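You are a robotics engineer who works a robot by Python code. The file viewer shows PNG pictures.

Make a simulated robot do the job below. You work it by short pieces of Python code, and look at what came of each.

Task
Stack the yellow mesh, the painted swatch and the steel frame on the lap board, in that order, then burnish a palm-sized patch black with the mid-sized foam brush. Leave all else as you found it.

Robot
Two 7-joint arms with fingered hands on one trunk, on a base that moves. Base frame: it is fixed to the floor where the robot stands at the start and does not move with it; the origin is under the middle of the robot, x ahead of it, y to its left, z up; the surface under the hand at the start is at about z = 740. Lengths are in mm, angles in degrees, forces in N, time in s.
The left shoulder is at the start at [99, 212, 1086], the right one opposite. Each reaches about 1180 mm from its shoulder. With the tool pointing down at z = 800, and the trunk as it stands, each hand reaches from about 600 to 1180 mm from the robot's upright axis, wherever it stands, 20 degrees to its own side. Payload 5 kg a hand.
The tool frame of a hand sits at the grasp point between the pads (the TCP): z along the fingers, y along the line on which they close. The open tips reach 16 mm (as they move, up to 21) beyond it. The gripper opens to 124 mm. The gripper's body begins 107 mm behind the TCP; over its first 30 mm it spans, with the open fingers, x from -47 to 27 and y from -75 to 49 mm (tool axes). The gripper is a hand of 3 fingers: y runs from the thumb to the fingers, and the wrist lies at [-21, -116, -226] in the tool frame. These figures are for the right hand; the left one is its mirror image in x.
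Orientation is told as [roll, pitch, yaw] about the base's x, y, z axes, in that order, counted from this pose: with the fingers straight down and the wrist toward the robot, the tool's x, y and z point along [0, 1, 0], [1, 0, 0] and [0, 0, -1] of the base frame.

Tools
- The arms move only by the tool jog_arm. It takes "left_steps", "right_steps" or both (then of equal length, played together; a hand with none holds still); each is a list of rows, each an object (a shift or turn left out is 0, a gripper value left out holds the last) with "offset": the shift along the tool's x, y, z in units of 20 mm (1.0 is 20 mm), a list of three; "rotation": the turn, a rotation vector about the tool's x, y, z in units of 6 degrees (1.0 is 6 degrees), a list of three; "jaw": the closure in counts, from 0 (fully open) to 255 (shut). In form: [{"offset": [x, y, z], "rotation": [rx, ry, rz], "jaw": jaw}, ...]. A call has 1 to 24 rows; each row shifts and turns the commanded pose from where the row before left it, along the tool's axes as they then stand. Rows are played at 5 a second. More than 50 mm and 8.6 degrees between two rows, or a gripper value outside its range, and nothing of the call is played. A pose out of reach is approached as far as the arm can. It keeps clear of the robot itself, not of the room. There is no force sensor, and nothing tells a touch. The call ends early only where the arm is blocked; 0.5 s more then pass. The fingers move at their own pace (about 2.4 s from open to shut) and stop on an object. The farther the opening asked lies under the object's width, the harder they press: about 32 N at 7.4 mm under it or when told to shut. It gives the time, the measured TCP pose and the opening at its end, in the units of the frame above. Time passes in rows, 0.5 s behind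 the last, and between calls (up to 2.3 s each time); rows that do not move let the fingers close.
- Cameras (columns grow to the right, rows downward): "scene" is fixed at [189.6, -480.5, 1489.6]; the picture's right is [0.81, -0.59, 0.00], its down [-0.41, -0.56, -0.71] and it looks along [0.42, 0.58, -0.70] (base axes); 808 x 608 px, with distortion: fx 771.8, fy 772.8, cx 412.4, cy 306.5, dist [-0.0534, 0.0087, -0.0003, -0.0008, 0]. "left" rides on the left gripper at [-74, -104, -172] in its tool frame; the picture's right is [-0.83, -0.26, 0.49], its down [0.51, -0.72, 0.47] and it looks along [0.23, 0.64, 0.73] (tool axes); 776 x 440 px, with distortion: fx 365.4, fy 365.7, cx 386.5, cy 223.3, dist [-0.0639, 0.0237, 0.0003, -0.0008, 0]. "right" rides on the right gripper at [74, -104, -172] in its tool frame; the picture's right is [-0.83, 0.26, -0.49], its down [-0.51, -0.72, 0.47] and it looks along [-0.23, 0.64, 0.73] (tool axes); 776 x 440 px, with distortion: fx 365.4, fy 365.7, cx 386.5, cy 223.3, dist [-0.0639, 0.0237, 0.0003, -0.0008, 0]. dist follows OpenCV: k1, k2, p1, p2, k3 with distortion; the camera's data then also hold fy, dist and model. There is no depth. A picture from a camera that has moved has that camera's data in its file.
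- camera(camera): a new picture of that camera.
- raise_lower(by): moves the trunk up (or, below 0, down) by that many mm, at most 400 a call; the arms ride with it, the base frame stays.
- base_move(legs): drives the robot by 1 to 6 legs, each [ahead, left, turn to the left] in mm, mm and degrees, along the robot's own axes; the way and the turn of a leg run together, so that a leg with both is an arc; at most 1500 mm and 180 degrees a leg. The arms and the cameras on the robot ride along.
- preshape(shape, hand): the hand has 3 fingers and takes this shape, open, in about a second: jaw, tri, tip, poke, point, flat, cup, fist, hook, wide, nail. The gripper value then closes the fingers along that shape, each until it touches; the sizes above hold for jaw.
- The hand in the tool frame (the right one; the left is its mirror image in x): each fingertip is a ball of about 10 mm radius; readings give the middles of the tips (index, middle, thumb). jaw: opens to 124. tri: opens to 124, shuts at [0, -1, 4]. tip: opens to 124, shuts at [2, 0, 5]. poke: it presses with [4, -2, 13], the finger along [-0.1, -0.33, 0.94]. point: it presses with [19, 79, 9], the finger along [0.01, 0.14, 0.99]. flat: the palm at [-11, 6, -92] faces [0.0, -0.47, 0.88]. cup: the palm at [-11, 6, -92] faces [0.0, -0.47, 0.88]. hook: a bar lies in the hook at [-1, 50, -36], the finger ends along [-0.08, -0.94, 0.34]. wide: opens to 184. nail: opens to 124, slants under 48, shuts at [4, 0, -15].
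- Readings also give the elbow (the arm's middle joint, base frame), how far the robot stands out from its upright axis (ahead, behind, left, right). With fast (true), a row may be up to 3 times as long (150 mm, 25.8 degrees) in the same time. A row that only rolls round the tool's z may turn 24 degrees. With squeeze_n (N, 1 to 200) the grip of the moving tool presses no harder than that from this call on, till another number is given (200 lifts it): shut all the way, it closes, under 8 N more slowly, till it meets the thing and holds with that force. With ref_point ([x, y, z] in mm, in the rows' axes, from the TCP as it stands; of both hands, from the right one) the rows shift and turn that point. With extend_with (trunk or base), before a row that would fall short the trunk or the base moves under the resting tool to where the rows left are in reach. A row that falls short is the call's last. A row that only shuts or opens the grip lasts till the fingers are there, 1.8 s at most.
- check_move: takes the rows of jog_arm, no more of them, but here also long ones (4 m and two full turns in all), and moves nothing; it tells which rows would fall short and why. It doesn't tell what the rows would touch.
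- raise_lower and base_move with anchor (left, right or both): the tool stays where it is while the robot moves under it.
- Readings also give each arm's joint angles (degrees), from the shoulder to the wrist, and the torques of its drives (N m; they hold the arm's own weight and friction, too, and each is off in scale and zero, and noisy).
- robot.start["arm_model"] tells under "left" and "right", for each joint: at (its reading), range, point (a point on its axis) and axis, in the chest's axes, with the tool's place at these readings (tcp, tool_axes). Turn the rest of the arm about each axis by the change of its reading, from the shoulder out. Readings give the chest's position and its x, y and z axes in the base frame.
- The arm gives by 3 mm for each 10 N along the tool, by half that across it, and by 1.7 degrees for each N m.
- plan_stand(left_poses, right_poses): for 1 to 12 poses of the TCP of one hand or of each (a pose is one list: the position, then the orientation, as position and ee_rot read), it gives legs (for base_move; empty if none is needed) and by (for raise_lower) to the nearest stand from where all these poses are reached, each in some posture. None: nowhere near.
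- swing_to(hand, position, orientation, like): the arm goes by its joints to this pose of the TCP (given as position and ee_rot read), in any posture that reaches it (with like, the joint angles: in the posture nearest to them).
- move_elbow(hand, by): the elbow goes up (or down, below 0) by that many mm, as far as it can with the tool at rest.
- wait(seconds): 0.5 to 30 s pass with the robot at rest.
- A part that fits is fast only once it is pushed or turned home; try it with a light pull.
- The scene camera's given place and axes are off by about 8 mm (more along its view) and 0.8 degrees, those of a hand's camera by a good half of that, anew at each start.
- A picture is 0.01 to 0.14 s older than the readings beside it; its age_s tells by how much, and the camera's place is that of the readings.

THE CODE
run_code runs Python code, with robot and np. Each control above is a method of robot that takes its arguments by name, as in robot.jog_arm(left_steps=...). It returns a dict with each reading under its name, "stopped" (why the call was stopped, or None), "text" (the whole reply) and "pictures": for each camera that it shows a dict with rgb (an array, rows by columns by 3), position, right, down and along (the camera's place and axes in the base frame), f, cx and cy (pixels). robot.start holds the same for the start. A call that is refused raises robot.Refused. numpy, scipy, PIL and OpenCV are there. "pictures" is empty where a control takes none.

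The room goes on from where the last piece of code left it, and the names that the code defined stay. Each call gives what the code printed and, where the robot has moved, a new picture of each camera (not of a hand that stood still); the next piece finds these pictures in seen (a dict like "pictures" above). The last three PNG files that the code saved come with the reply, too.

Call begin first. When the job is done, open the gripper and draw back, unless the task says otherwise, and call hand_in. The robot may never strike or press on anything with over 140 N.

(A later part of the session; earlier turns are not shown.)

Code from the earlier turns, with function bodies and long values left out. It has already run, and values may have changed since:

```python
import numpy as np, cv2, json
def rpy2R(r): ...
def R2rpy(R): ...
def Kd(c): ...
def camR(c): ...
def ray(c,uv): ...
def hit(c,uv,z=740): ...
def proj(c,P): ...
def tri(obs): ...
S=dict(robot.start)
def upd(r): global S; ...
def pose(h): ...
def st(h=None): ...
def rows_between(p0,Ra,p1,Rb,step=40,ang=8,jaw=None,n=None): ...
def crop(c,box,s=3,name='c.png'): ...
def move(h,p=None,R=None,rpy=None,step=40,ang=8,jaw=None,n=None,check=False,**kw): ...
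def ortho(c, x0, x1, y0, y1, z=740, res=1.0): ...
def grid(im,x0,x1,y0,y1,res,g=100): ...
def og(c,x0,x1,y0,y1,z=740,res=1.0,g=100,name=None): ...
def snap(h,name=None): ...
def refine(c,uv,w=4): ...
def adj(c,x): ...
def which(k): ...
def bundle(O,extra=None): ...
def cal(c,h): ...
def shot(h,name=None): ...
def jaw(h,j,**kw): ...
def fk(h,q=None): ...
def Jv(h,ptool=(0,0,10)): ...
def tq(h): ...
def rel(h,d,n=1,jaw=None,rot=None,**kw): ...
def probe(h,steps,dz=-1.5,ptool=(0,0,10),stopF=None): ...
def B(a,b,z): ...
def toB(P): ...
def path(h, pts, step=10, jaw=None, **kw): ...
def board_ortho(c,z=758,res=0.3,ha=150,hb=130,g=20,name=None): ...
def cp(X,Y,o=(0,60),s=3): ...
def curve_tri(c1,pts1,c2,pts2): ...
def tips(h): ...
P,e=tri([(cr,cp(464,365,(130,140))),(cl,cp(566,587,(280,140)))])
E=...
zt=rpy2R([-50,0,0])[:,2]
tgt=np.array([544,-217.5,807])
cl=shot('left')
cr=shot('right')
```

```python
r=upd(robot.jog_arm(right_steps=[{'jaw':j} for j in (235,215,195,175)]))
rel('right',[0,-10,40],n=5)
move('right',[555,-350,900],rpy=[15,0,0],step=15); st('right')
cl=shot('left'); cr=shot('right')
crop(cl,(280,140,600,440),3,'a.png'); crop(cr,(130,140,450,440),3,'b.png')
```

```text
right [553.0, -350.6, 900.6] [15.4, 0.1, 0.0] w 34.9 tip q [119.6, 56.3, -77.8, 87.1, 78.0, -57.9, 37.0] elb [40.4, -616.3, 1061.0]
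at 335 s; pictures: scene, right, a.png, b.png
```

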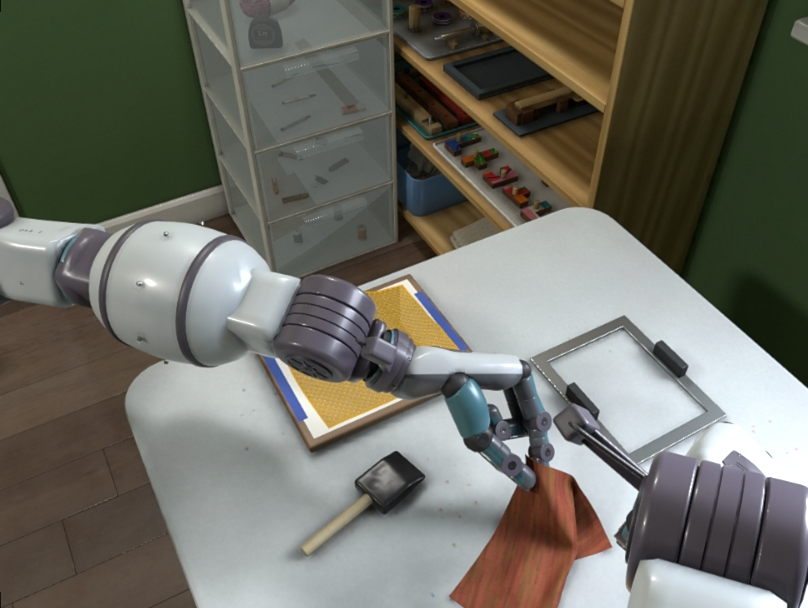

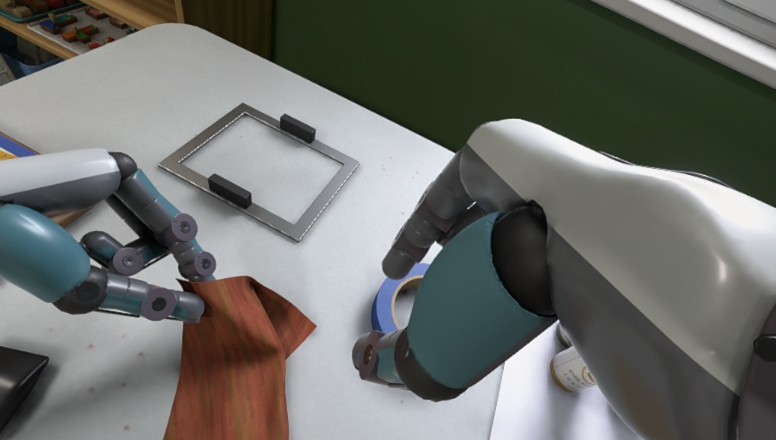

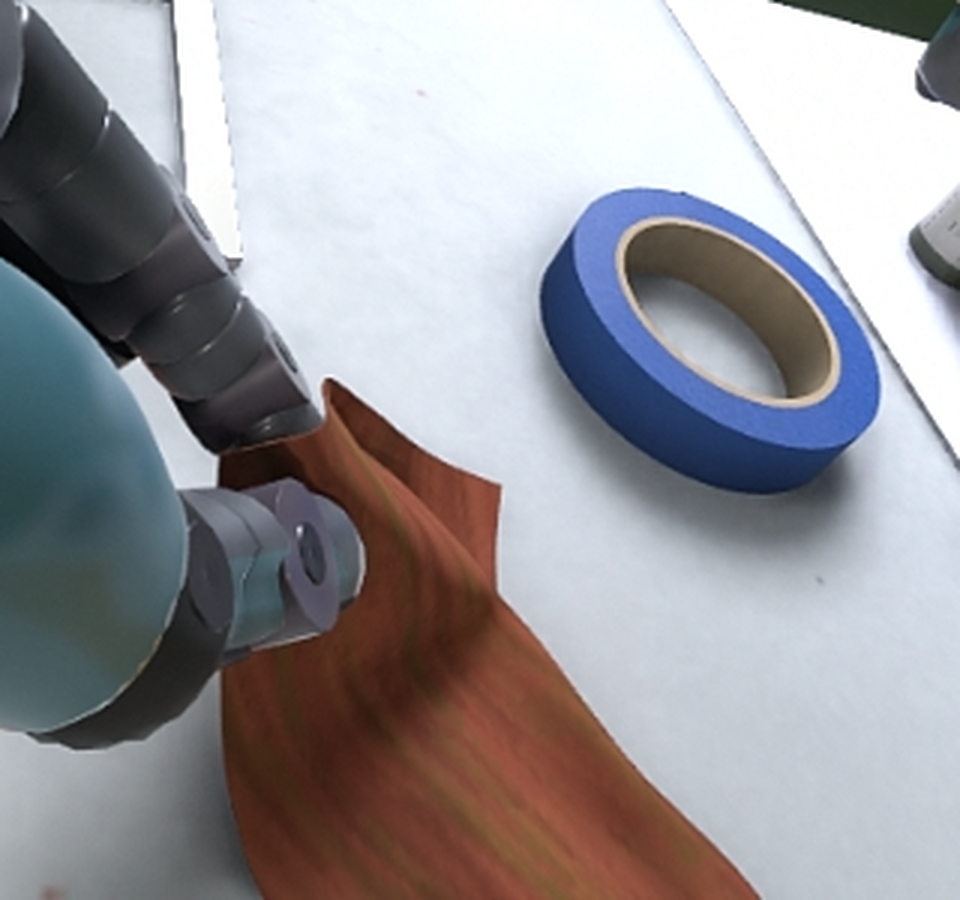

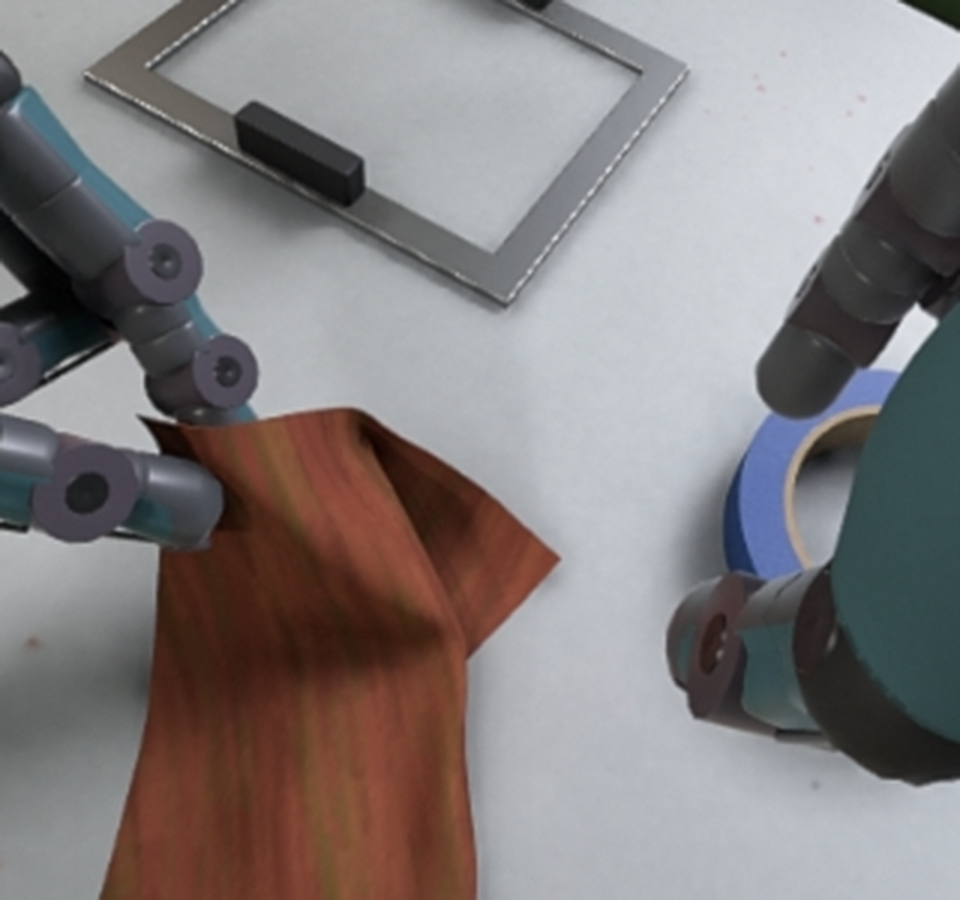

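```python
move('right',[470,-420,930],rpy=[40,0,0],step=20); st('right')
path('left',[([520,-215,860],None),([470,-215,930],rpy2R([-40,0,0])),([440,-215,1000],rpy2R([-35,0,0]))],step=10); st('left')
upd(robot.wait(seconds=1))
cl=shot('left'); cr=shot('right')
crop(cr,(0,0,450,440),2,'b.png')
```

```text
right [469.8, -418.1, 928.2] [39.9, -0.1, -0.2] w 34.9 tip q [110.3, 71.8, -69.6, 91.3, 108.7, -47.6, 24.1] elb [-75.5, -682.9, 1048.1]
left [437.9, -213.1, 1000.2] [-34.8, 0.1, 0.2] w 2.2 tip q [120.7, 23.5, -72.9, 102.5, 55.9, -68.3, 92.3] elb [200.6, 340.6, 1054.9]
at 344 s; pictures: scene, right, left, b.png
```

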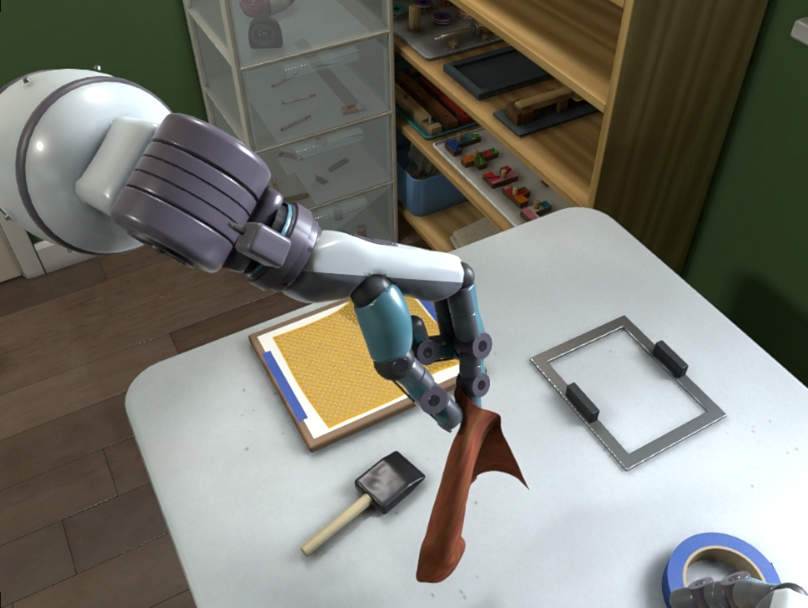

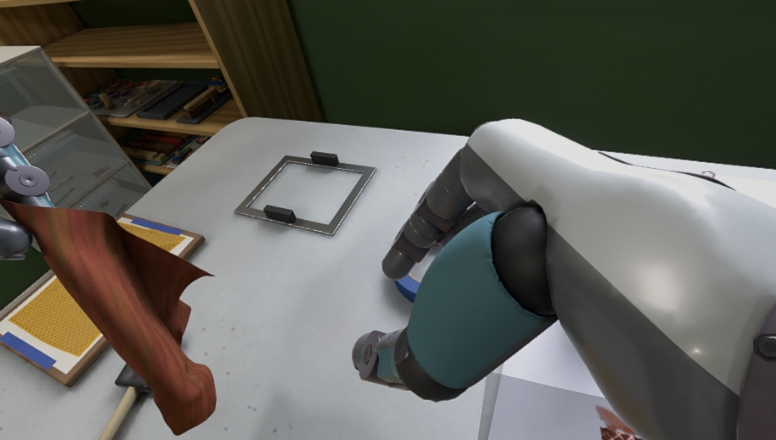

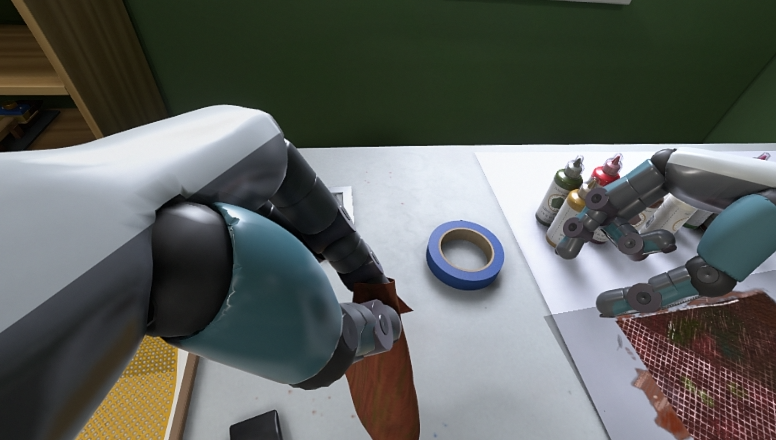

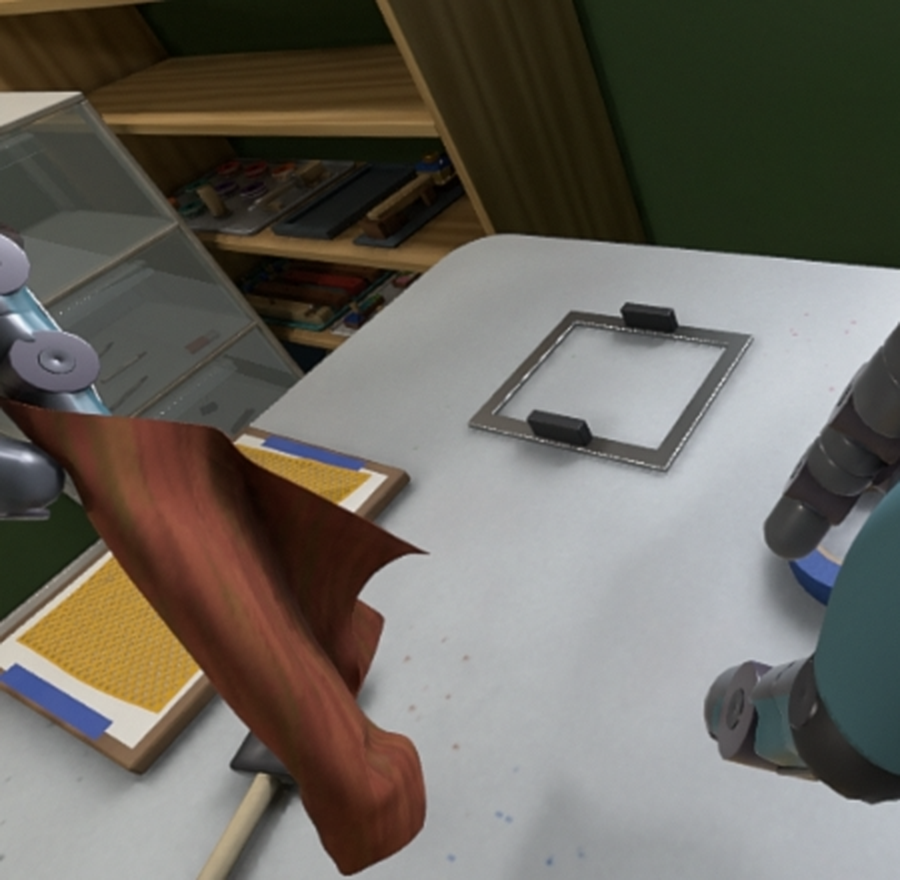

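```python
cs=shot('scene')
print(tri([(cs,(529,489)),(cr,(214.5,276)),(cl,(413,310))]))
print(tri([(cs,(529,489)),(cr,(214.5,276))]),tri([(cr,(214.5,276)),(cl,(413,310))]))
crop(cs,(440,380,560,520),7,'a.png'); crop(cr,(90,190,240,340),6,'b.png'); crop(cl,(350,260,450,360),7,'c.png')
```

```text
(array([ 486.5, -260.9,  894.1]), [array([-1.5,  0.7]), array([0.3, 0.7]), array([-0.2, -2.2])])
(array([ 486.6, -261.9,  896. ]), [array([-0.4,  0.3]), array([ 0.2, -0.5])]) (array([ 485.8, -260.6,  894. ]), [array([-0.4,  1.4]), array([-0.3, -1.3])])
at 346 s; pictures: a.png, b.png, c.png
```

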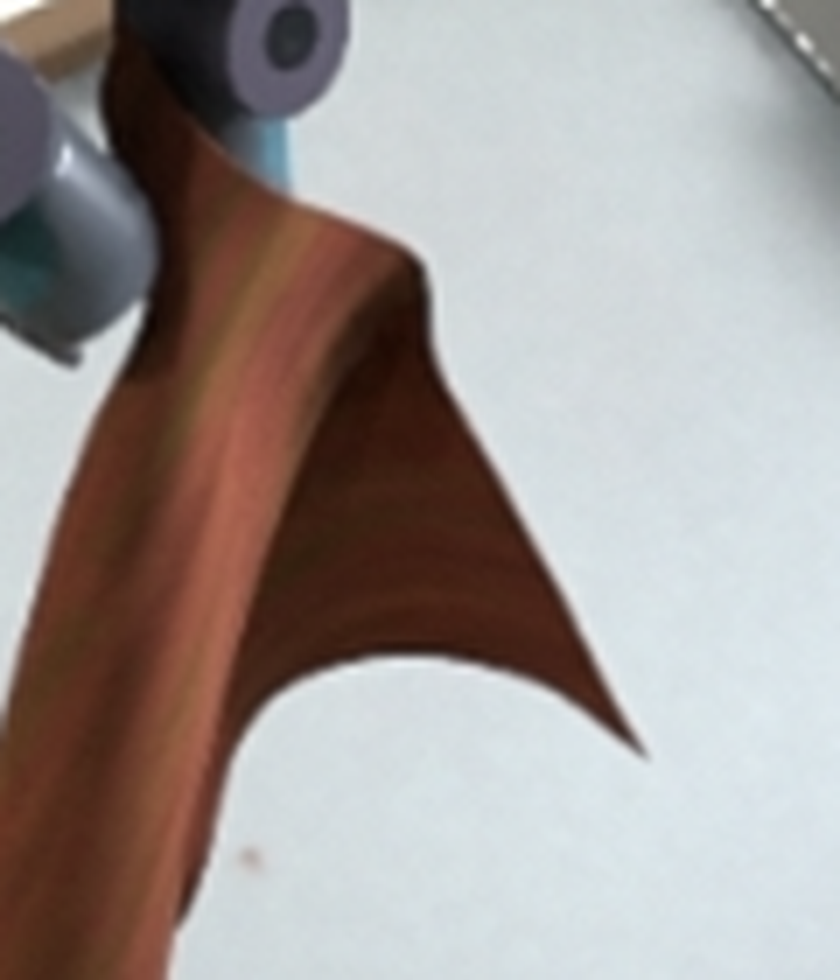

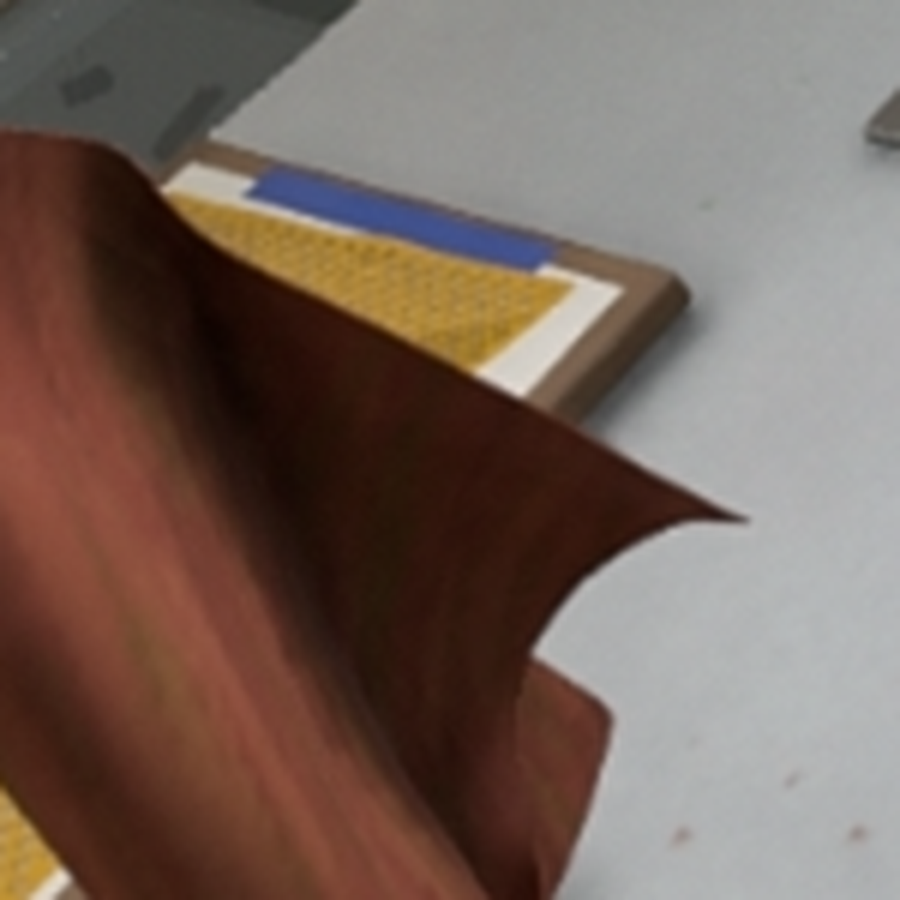

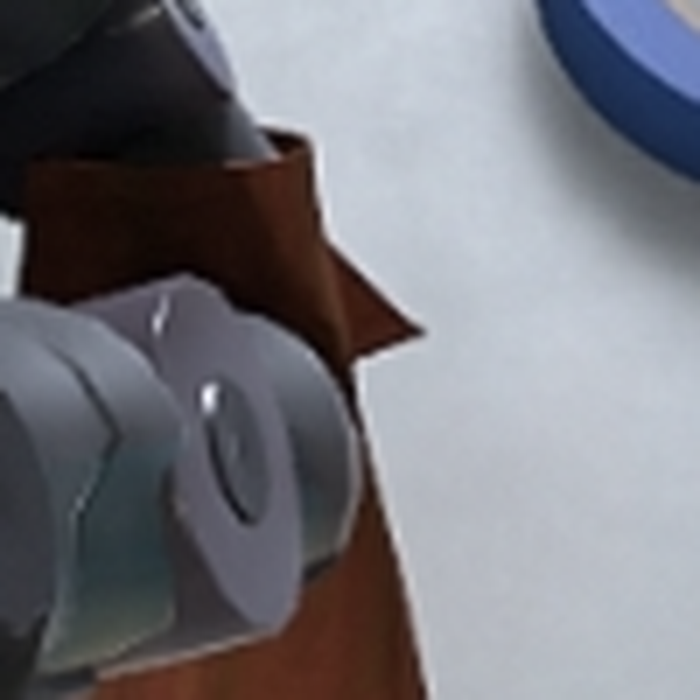

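```python
top_s=[cp(*p,(440,380),7) for p in [(648,758),(560,590),(480,445),(432,360),(428,280)]]
rt_s=[cp(*p,(440,380),7) for p in [(648,758),(560,695),(480,662),(400,655),(310,675),(250,730)]]
top_r=[cp(*p,(90,190),6) for p in [(750,520),(650,470),(560,420),(400,335),(210,245),(130,165)]]
rt_r=[cp(*p,(90,190),6) for p in [(750,520),(690,520),(630,545),(575,590),(532,650),(520,700)]]
top_l=[cp(*p,(350,260),7) for p in [(428,333),(380,288),(330,243)]]
rt_l=[cp(*p,(350,260),7) for p in [(428,333),(390,346),(355,358)]]
for c,t,rr in [(cs,top_s,rt_s),(cr,top_r,rt_r)]:
    print(curve_tri(cl,top_l,c,t)); print(curve_tri(cl,rt_l,c,rr))
print(curve_tri(cs,top_s,cr,top_r)); print(curve_tri(cs,rt_s,cr,rt_r))
```

```text
[[ 491.5 -260.6  889.8]
 [ 490.9 -253.1  901.9]
 [ 484.6 -242.8  926.1]]
[[ 477.9 -254.   912.9]
 [ 480.1 -250.6  907.4]
 [ 482.1 -247.3  902.3]]
[[ 486.8 -258.8  895.6]
 [ 482.9 -249.2  916.7]
 [ 479.7 -240.6  934.7]]
[[ 487.7 -259.5  893.2]
 [ 489.1 -255.2  889.9]
 [ 488.8 -250.5  889.2]]
[[ 468.3 -279.2  938.8]
 [ 470.3 -260.1  949. ]
 [ 469.3 -245.3  962.3]
 [ 471.6 -233.9  964.6]
 [ 473.4 -229.8  974.3]]
[[ 486.9 -263.7  898.1]
 [ 498.6 -240.1  873.6]
 [ 491.1 -232.2  878.9]
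 [ 484.4 -224.1  876.9]
 [ 475.1 -217.2  872.2]
 [ 465.5 -217.   868.2]]
at 346 s; pictures: none, as the robot has not moved
```

```python
Rr=rpy2R([72,0,0]); ztr=Rr[:,2]; tgr=np.array([484,-242,901])-4*ztr+np.array([0,0,-1])
print(move('right',tgr-60*ztr,R=Rr,check=True))
move('right',tgr-60*ztr,R=Rr,step=15,ang=5,jaw=190)
move('right',tgr-25*ztr,R=Rr,step=8); st('right'); print(tips('right'))
cl=shot('left'); cr=shot('right'); cs=shot('scene')
crop(cs,(440,380,640,560),5,'a.png'); crop(cr,(220,170,480,430),4,'b.png'); crop(cl,(350,240,520,400),6,'c.png')
```

```text
every row is in reach
right fingertips at the last pose, as now bent (base frame): [[514.0, -297.0, 918.0], [481.0, -361.0, 925.0], [455.0, -299.0, 918.0]]
right [484.0, -268.7, 909.2] [72.0, 0.2, 0.2] w 29.8 tip q [94.4, 64.0, -62.8, 93.6, 137.3, -28.8, 14.8] elb [-40.6, -656.8, 973.6]
[[ 509.3 -262.9  908.2]
 [ 480.9 -325.8  914. ]
 [ 456.8 -265.4  907.8]]
at 350 s; pictures: scene, right, a.png, b.png, c.png
```

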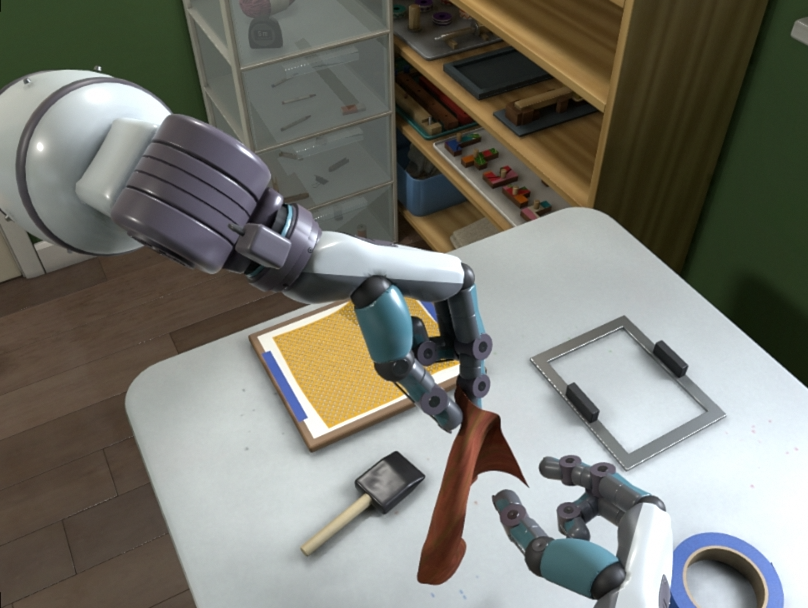

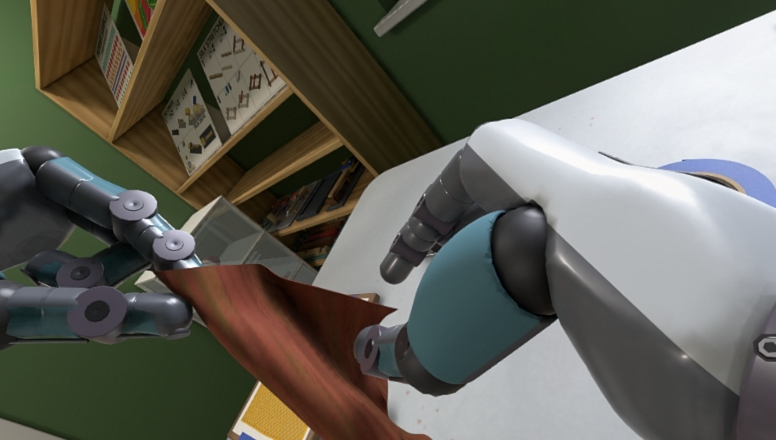

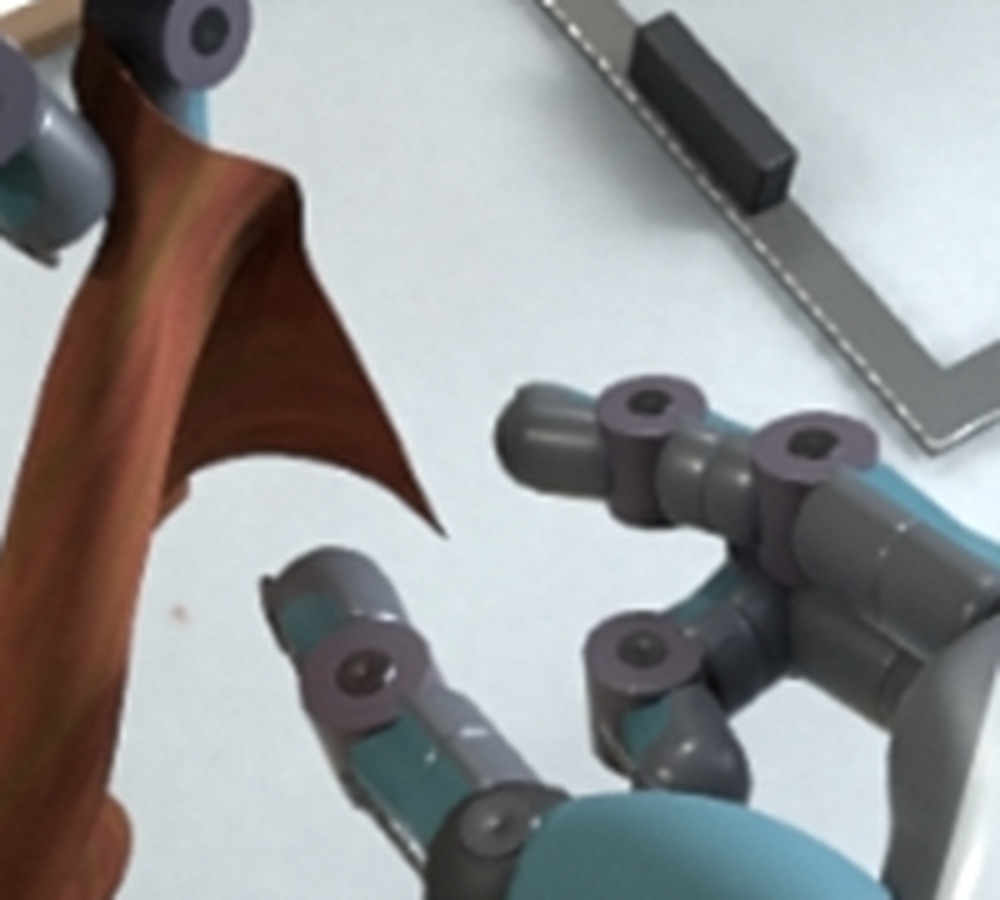

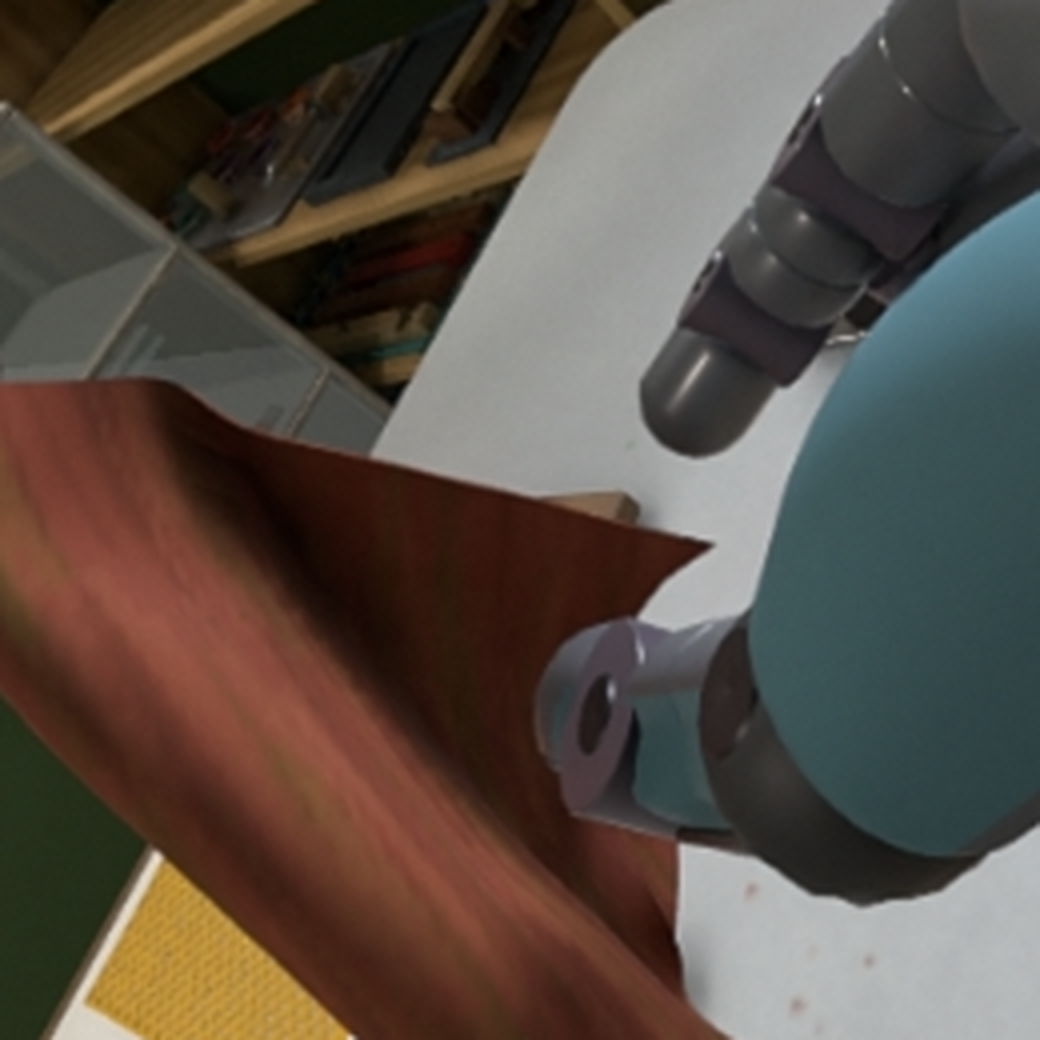

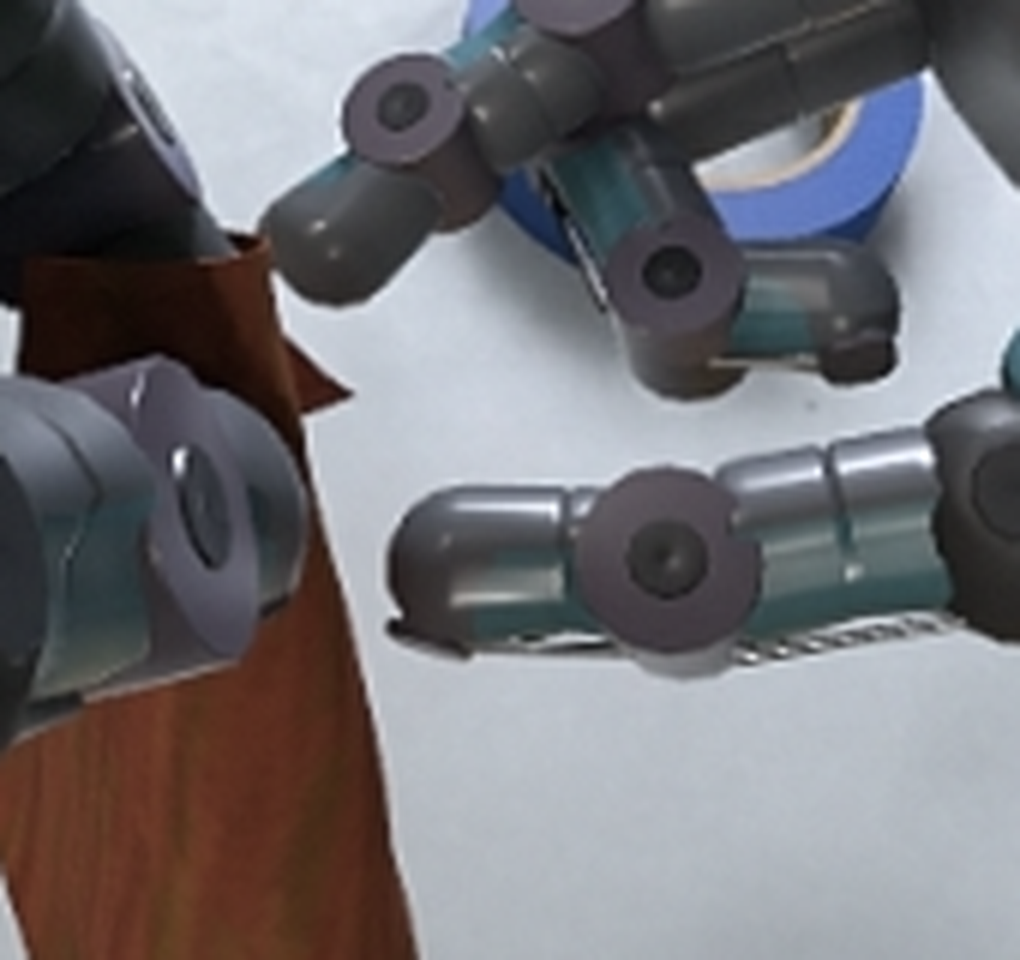

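```python
print(tri([(cs,cp(447,540,(440,380),5)),(cr,cp(715,544,(220,170),4)),(cl,cp(354,396,(350,240),6))]))
rel('right',25*ztr+np.array([2,0,0]),n=6); print(tips('right'))
cs=shot('scene'); crop(cs,(440,380,640,560),4,'c.png')
r=upd(robot.jog_arm(right_steps=[{'jaw':j} for j in (205,220,235,245,255)],squeeze_n=15)); jaw('right',255); st('right'); print(S['right_fingertips'])
cl=shot('left'); cr=shot('right'); cs=shot('scene')
crop(cs,(440,380,640,560),4,'a.png'); crop(cr,(220,170,480,430),4,'b.png')
```

```text
(array([ 491.1, -260.4,  892.8]), [array([ 1.7, -0.2]), array([-1. ,  3.8]), array([-0.3, -1.3])])
[[ 510.7 -240.3  902.2]
 [ 482.3 -303.2  907.9]
 [ 458.2 -242.8  901.6]]
right [485.4, -246.1, 903.2] [72.0, 0.1, 0.2] w 0.2 tip q [94.7, 62.5, -64.0, 94.6, 134.9, -26.5, 16.8] elb [-34.9, -650.6, 972.0]
[[9.2, 4.4, 4.7], [-13.4, -3.9, -69.5], [-2.1, -8.1, 3.3]]
at 357 s; pictures: scene, right, c.png, a.png, b.png
```

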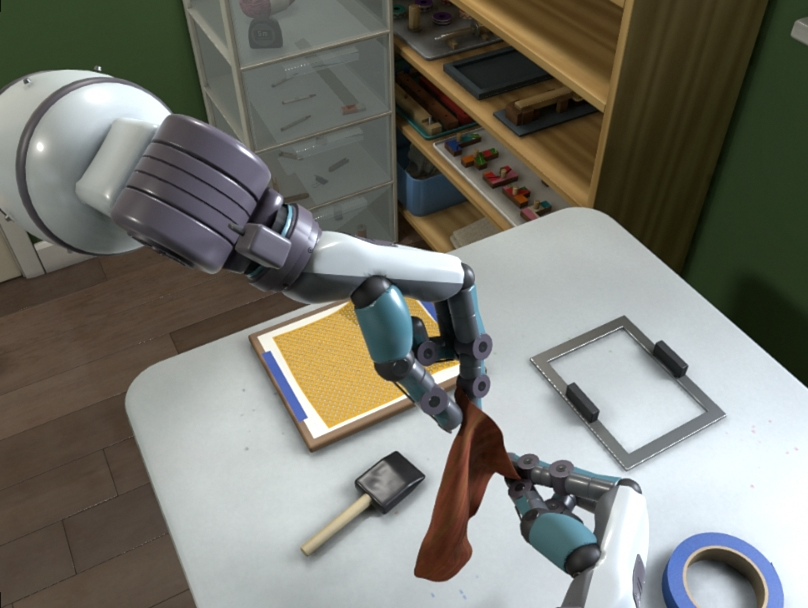

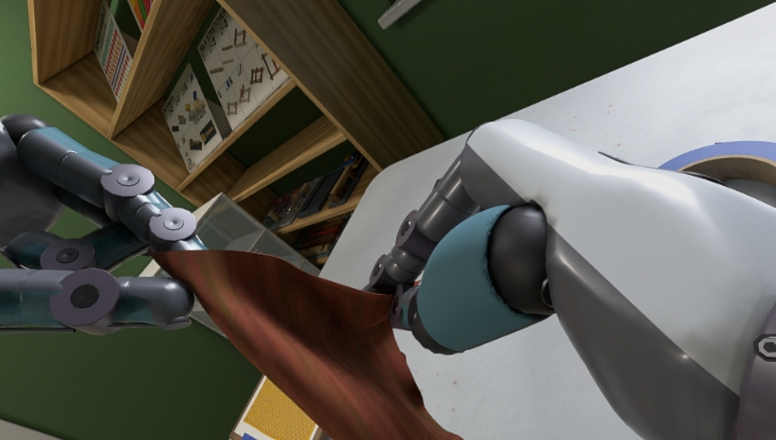

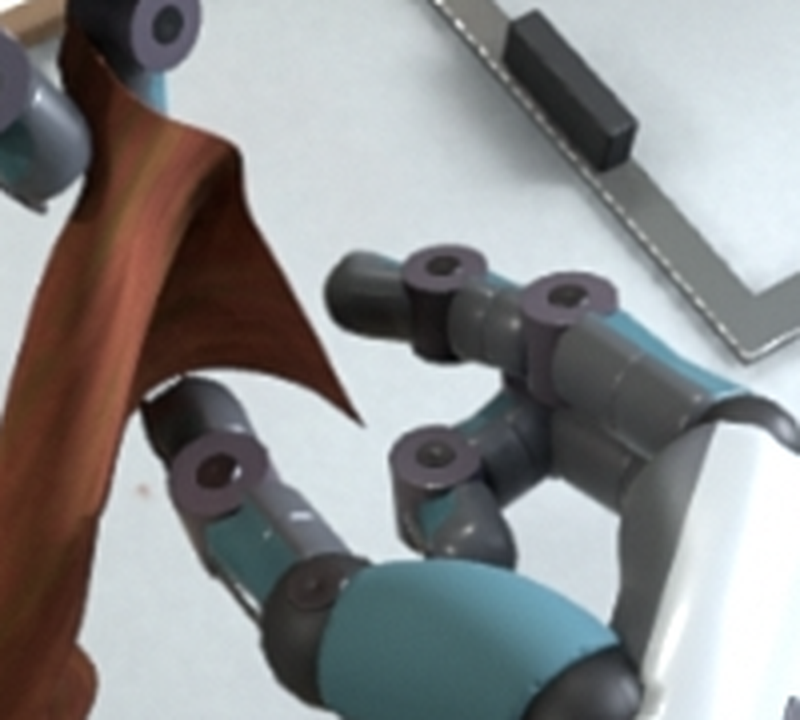

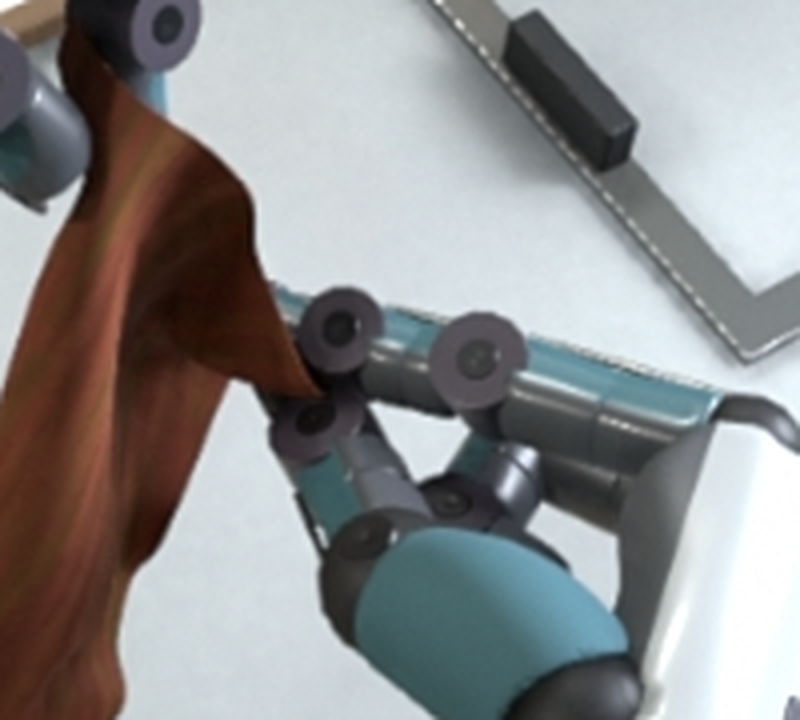

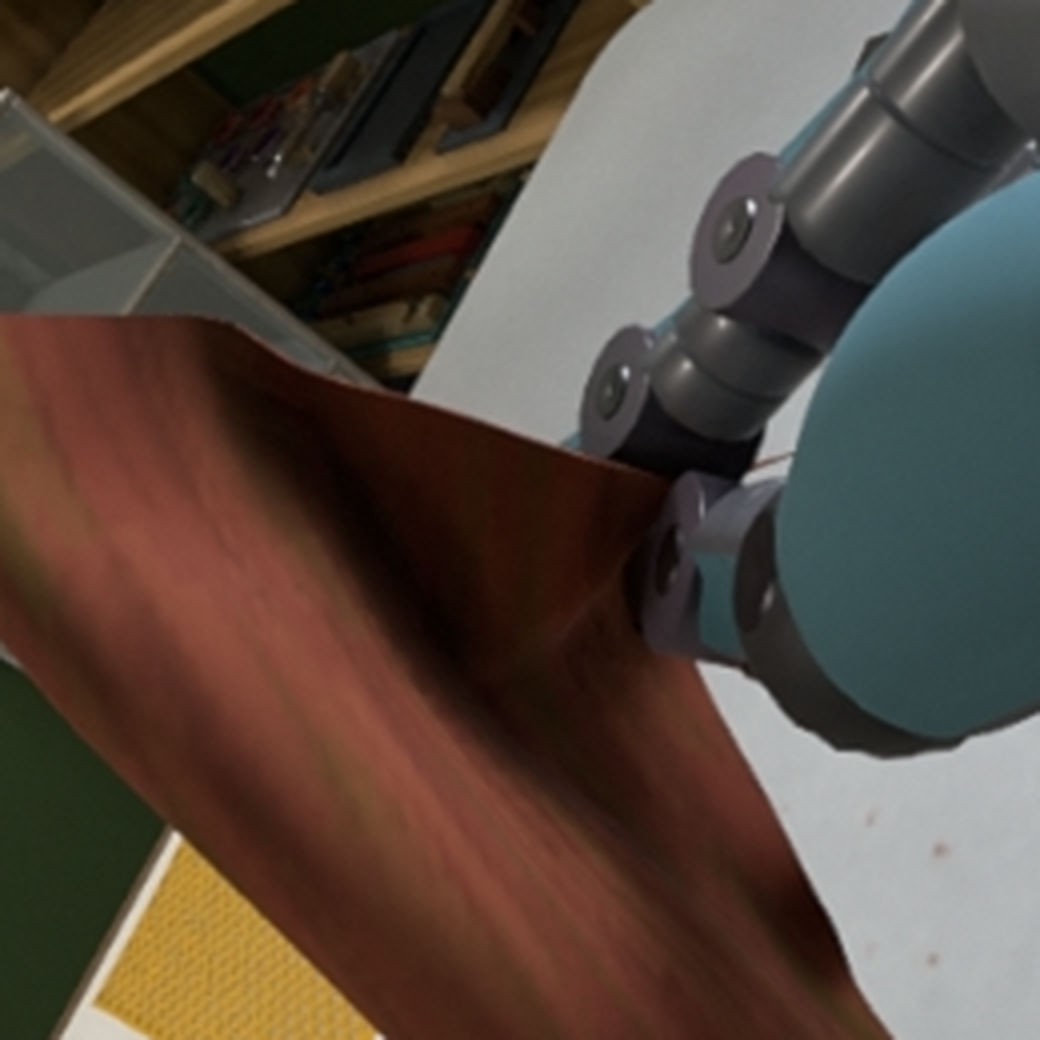

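```python
def pinch(h):
    t=tips(h); return (t[0]+t[2])/2
PL=pinch('left'); PR=pinch('right'); print(PL,PR,np.linalg.norm(PL-PR))
d0=(PR-PL)/np.linalg.norm(PR-PL); d1=np.array([0,-1,0.])
offR=pose('right')[1].T@(PR-pose('right')[0])
pts=[]
for t in np.linspace(0,1,7)[1:]:
    d=(1-t)*d0+t*d1; d/=np.linalg.norm(d); Rt=rpy2R([72-42*t,0,0])
    pts.append((PL+108*d-Rt@offR,Rt))
path('right',pts,step=8); st(); PL=pinch('left'); PR=pinch('right'); print(PL,PR,np.linalg.norm(PL-PR),S['right_fingertips'])
upd(robot.wait(seconds=1))
cl=shot('left'); cr=shot('right'); cs=shot('scene')
```

```text
[ 440.3 -218.   998. ] [ 483.5 -241.2  905.3] 104.87278631508237
left [438.1, -214.0, 1000.2] [-34.9, 0.2, 0.0] w 2.2 tip q [120.4, 23.4, -73.1, 102.5, 55.7, -68.1, 92.3] elb [202.5, 340.8, 1055.3]
right [442.8, -330.5, 999.2] [29.8, 0.3, 0.1] w 0.2 tip q [124.6, 69.1, -76.9, 103.2, 91.8, -55.6, 44.5] elb [-51.3, -672.0, 1092.7]
[ 440.4 -218.1  997.9] [ 441.2 -332.2  996.9] 114.0858929877675 [[5.8, -4.0, 1.8], [-13.0, -1.8, -71.0], [-11.0, 0.8, 0.6]]
at 367 s; pictures: scene, right
```

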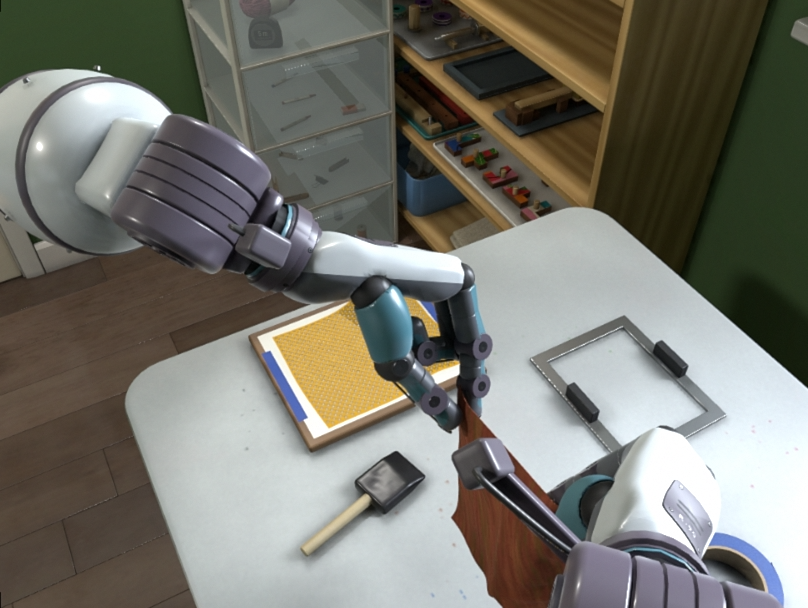

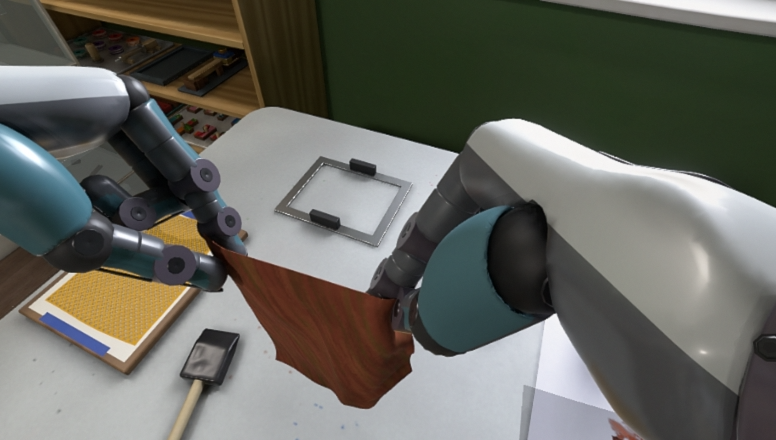

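```python
print(S['right_fingertips'],S['left_fingertips'])
crop(cr,(180,220,460,440),4,'a.png'); crop(cl,(300,220,620,440),4,'b.png'); crop(cs,(420,380,620,608),4,'c.png')
```

```text
[[5.8, -4.0, 1.8], [-13.0, -1.8, -71.0], [-11.0, 0.8, 0.6]] [[-3.7, 11.4, 5.1], [12.6, -2.7, -70.7], [-0.4, -6.8, 3.3]]
at 367 s; pictures: a.png, b.png, c.png
```

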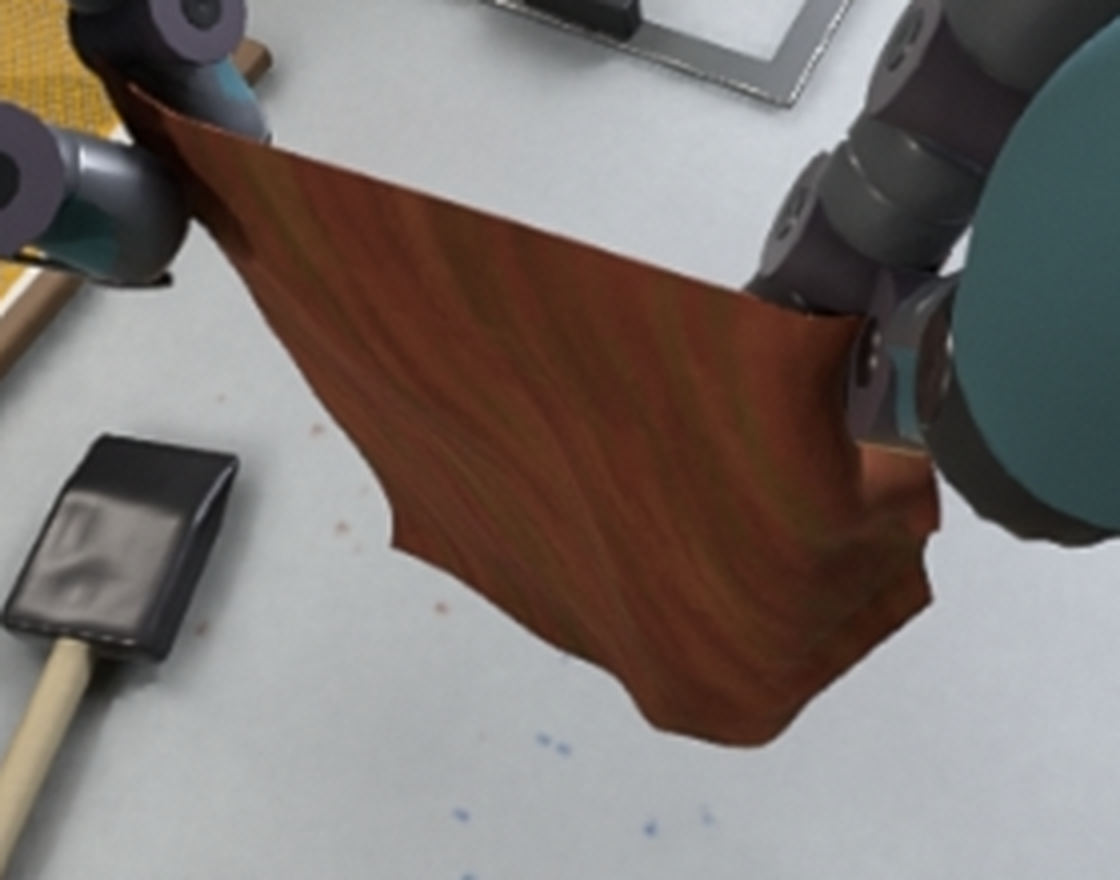

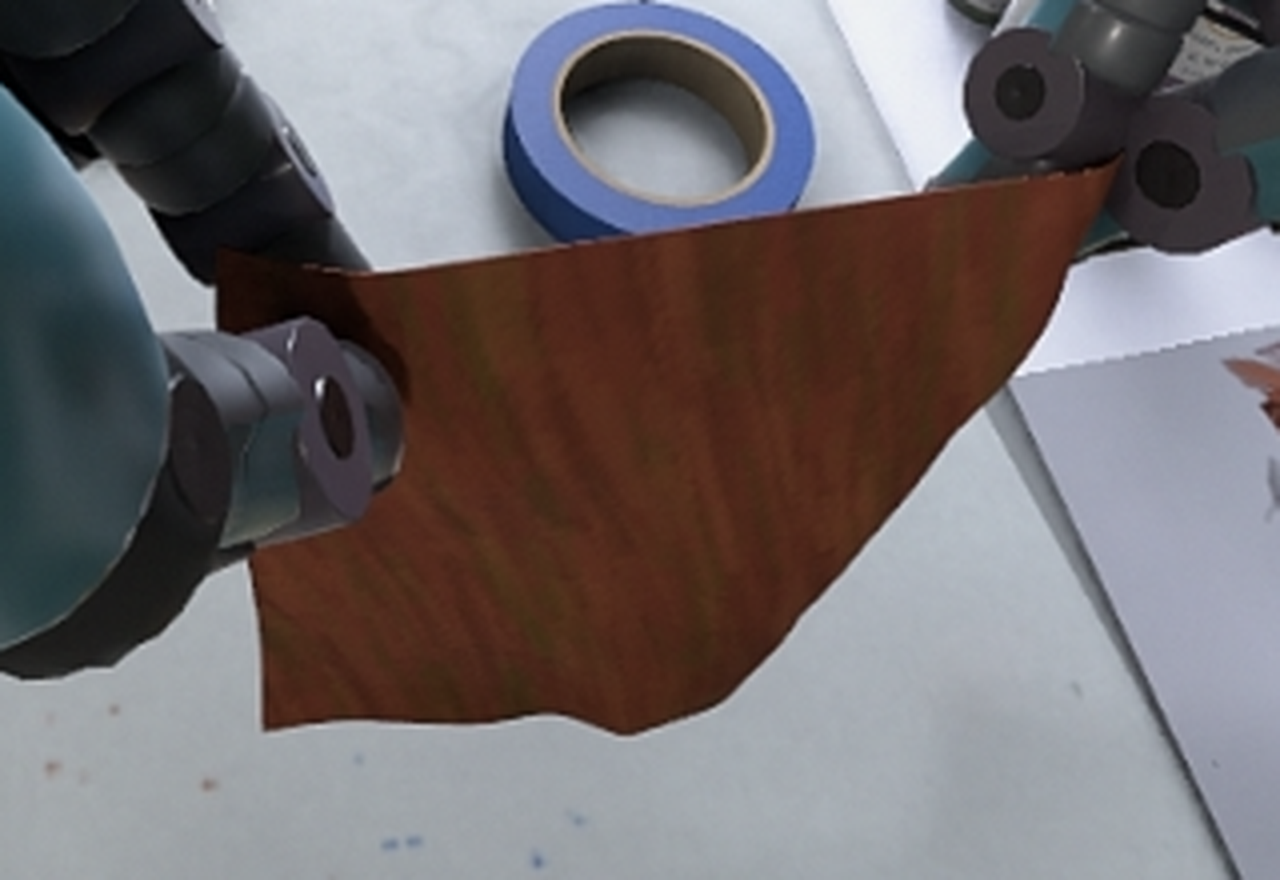

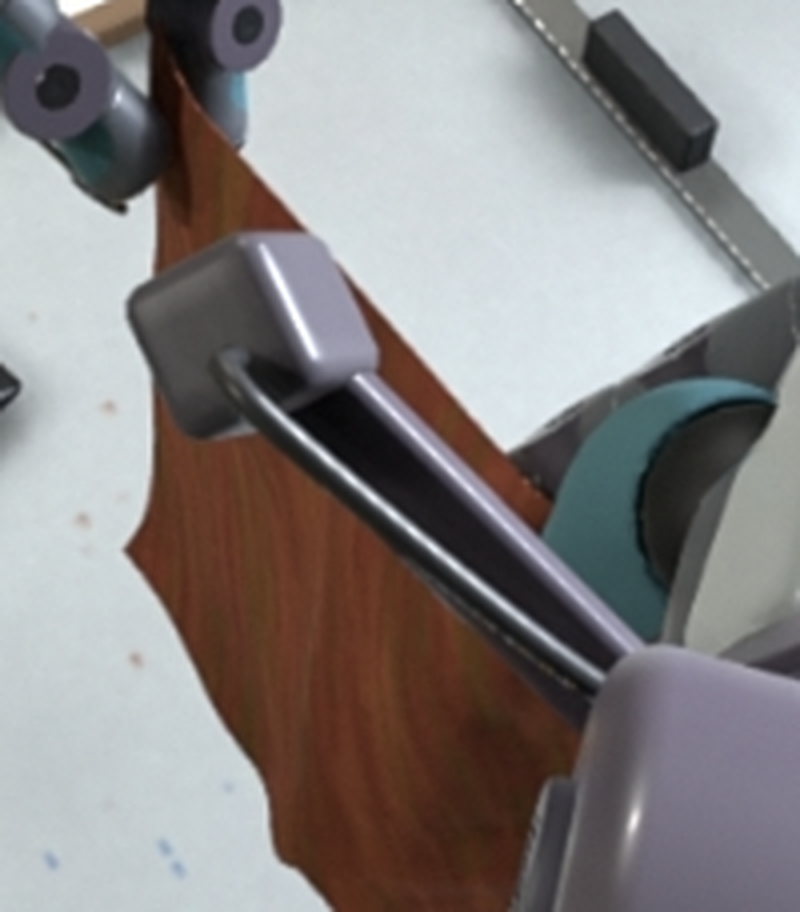

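```python
PR=pinch('right'); offR=pose('right')[1].T@(PR-pose('right')[0])
Rt=rpy2R([30,0,-45]); print(move('right',PR-Rt@offR,R=Rt,check=True))
pts=[(PR+np.array([0,2,0])-rpy2R([30,0,y])@offR,rpy2R([30,0,y])) for y in (-15,-30,-45)]
path('right',pts); st('right'); upd(robot.wait(seconds=1)); print(S['right_fingertips'],pinch('right'),pinch('left'))
cl=shot('left'); cr=shot('right'); cs=shot('scene')
crop(cr,(180,220,460,440),4,'a.png'); crop(cl,(300,220,620,440),4,'b.png')
```

```text
every row is in reach
right fingertips at the last pose, as now bent (base frame): [[446.0, -324.0, 1000.0], [409.0, -363.0, 1053.0], [438.0, -339.0, 993.0]]
right [443.1, -330.5, 999.1] [30.5, -0.3, -45.0] w 0.2 tip q [129.5, 66.1, -81.6, 117.9, 54.9, -78.0, 108.5] elb [-26.6, -661.1, 1106.7]
[[5.8, -4.0, 1.8], [-13.0, -1.8, -71.0], [-11.0, 0.8, 0.6]] [ 440.8 -330.5  996.9] [ 440.4 -218.   998. ]
at 374 s; pictures: scene, right, a.png, b.png
```

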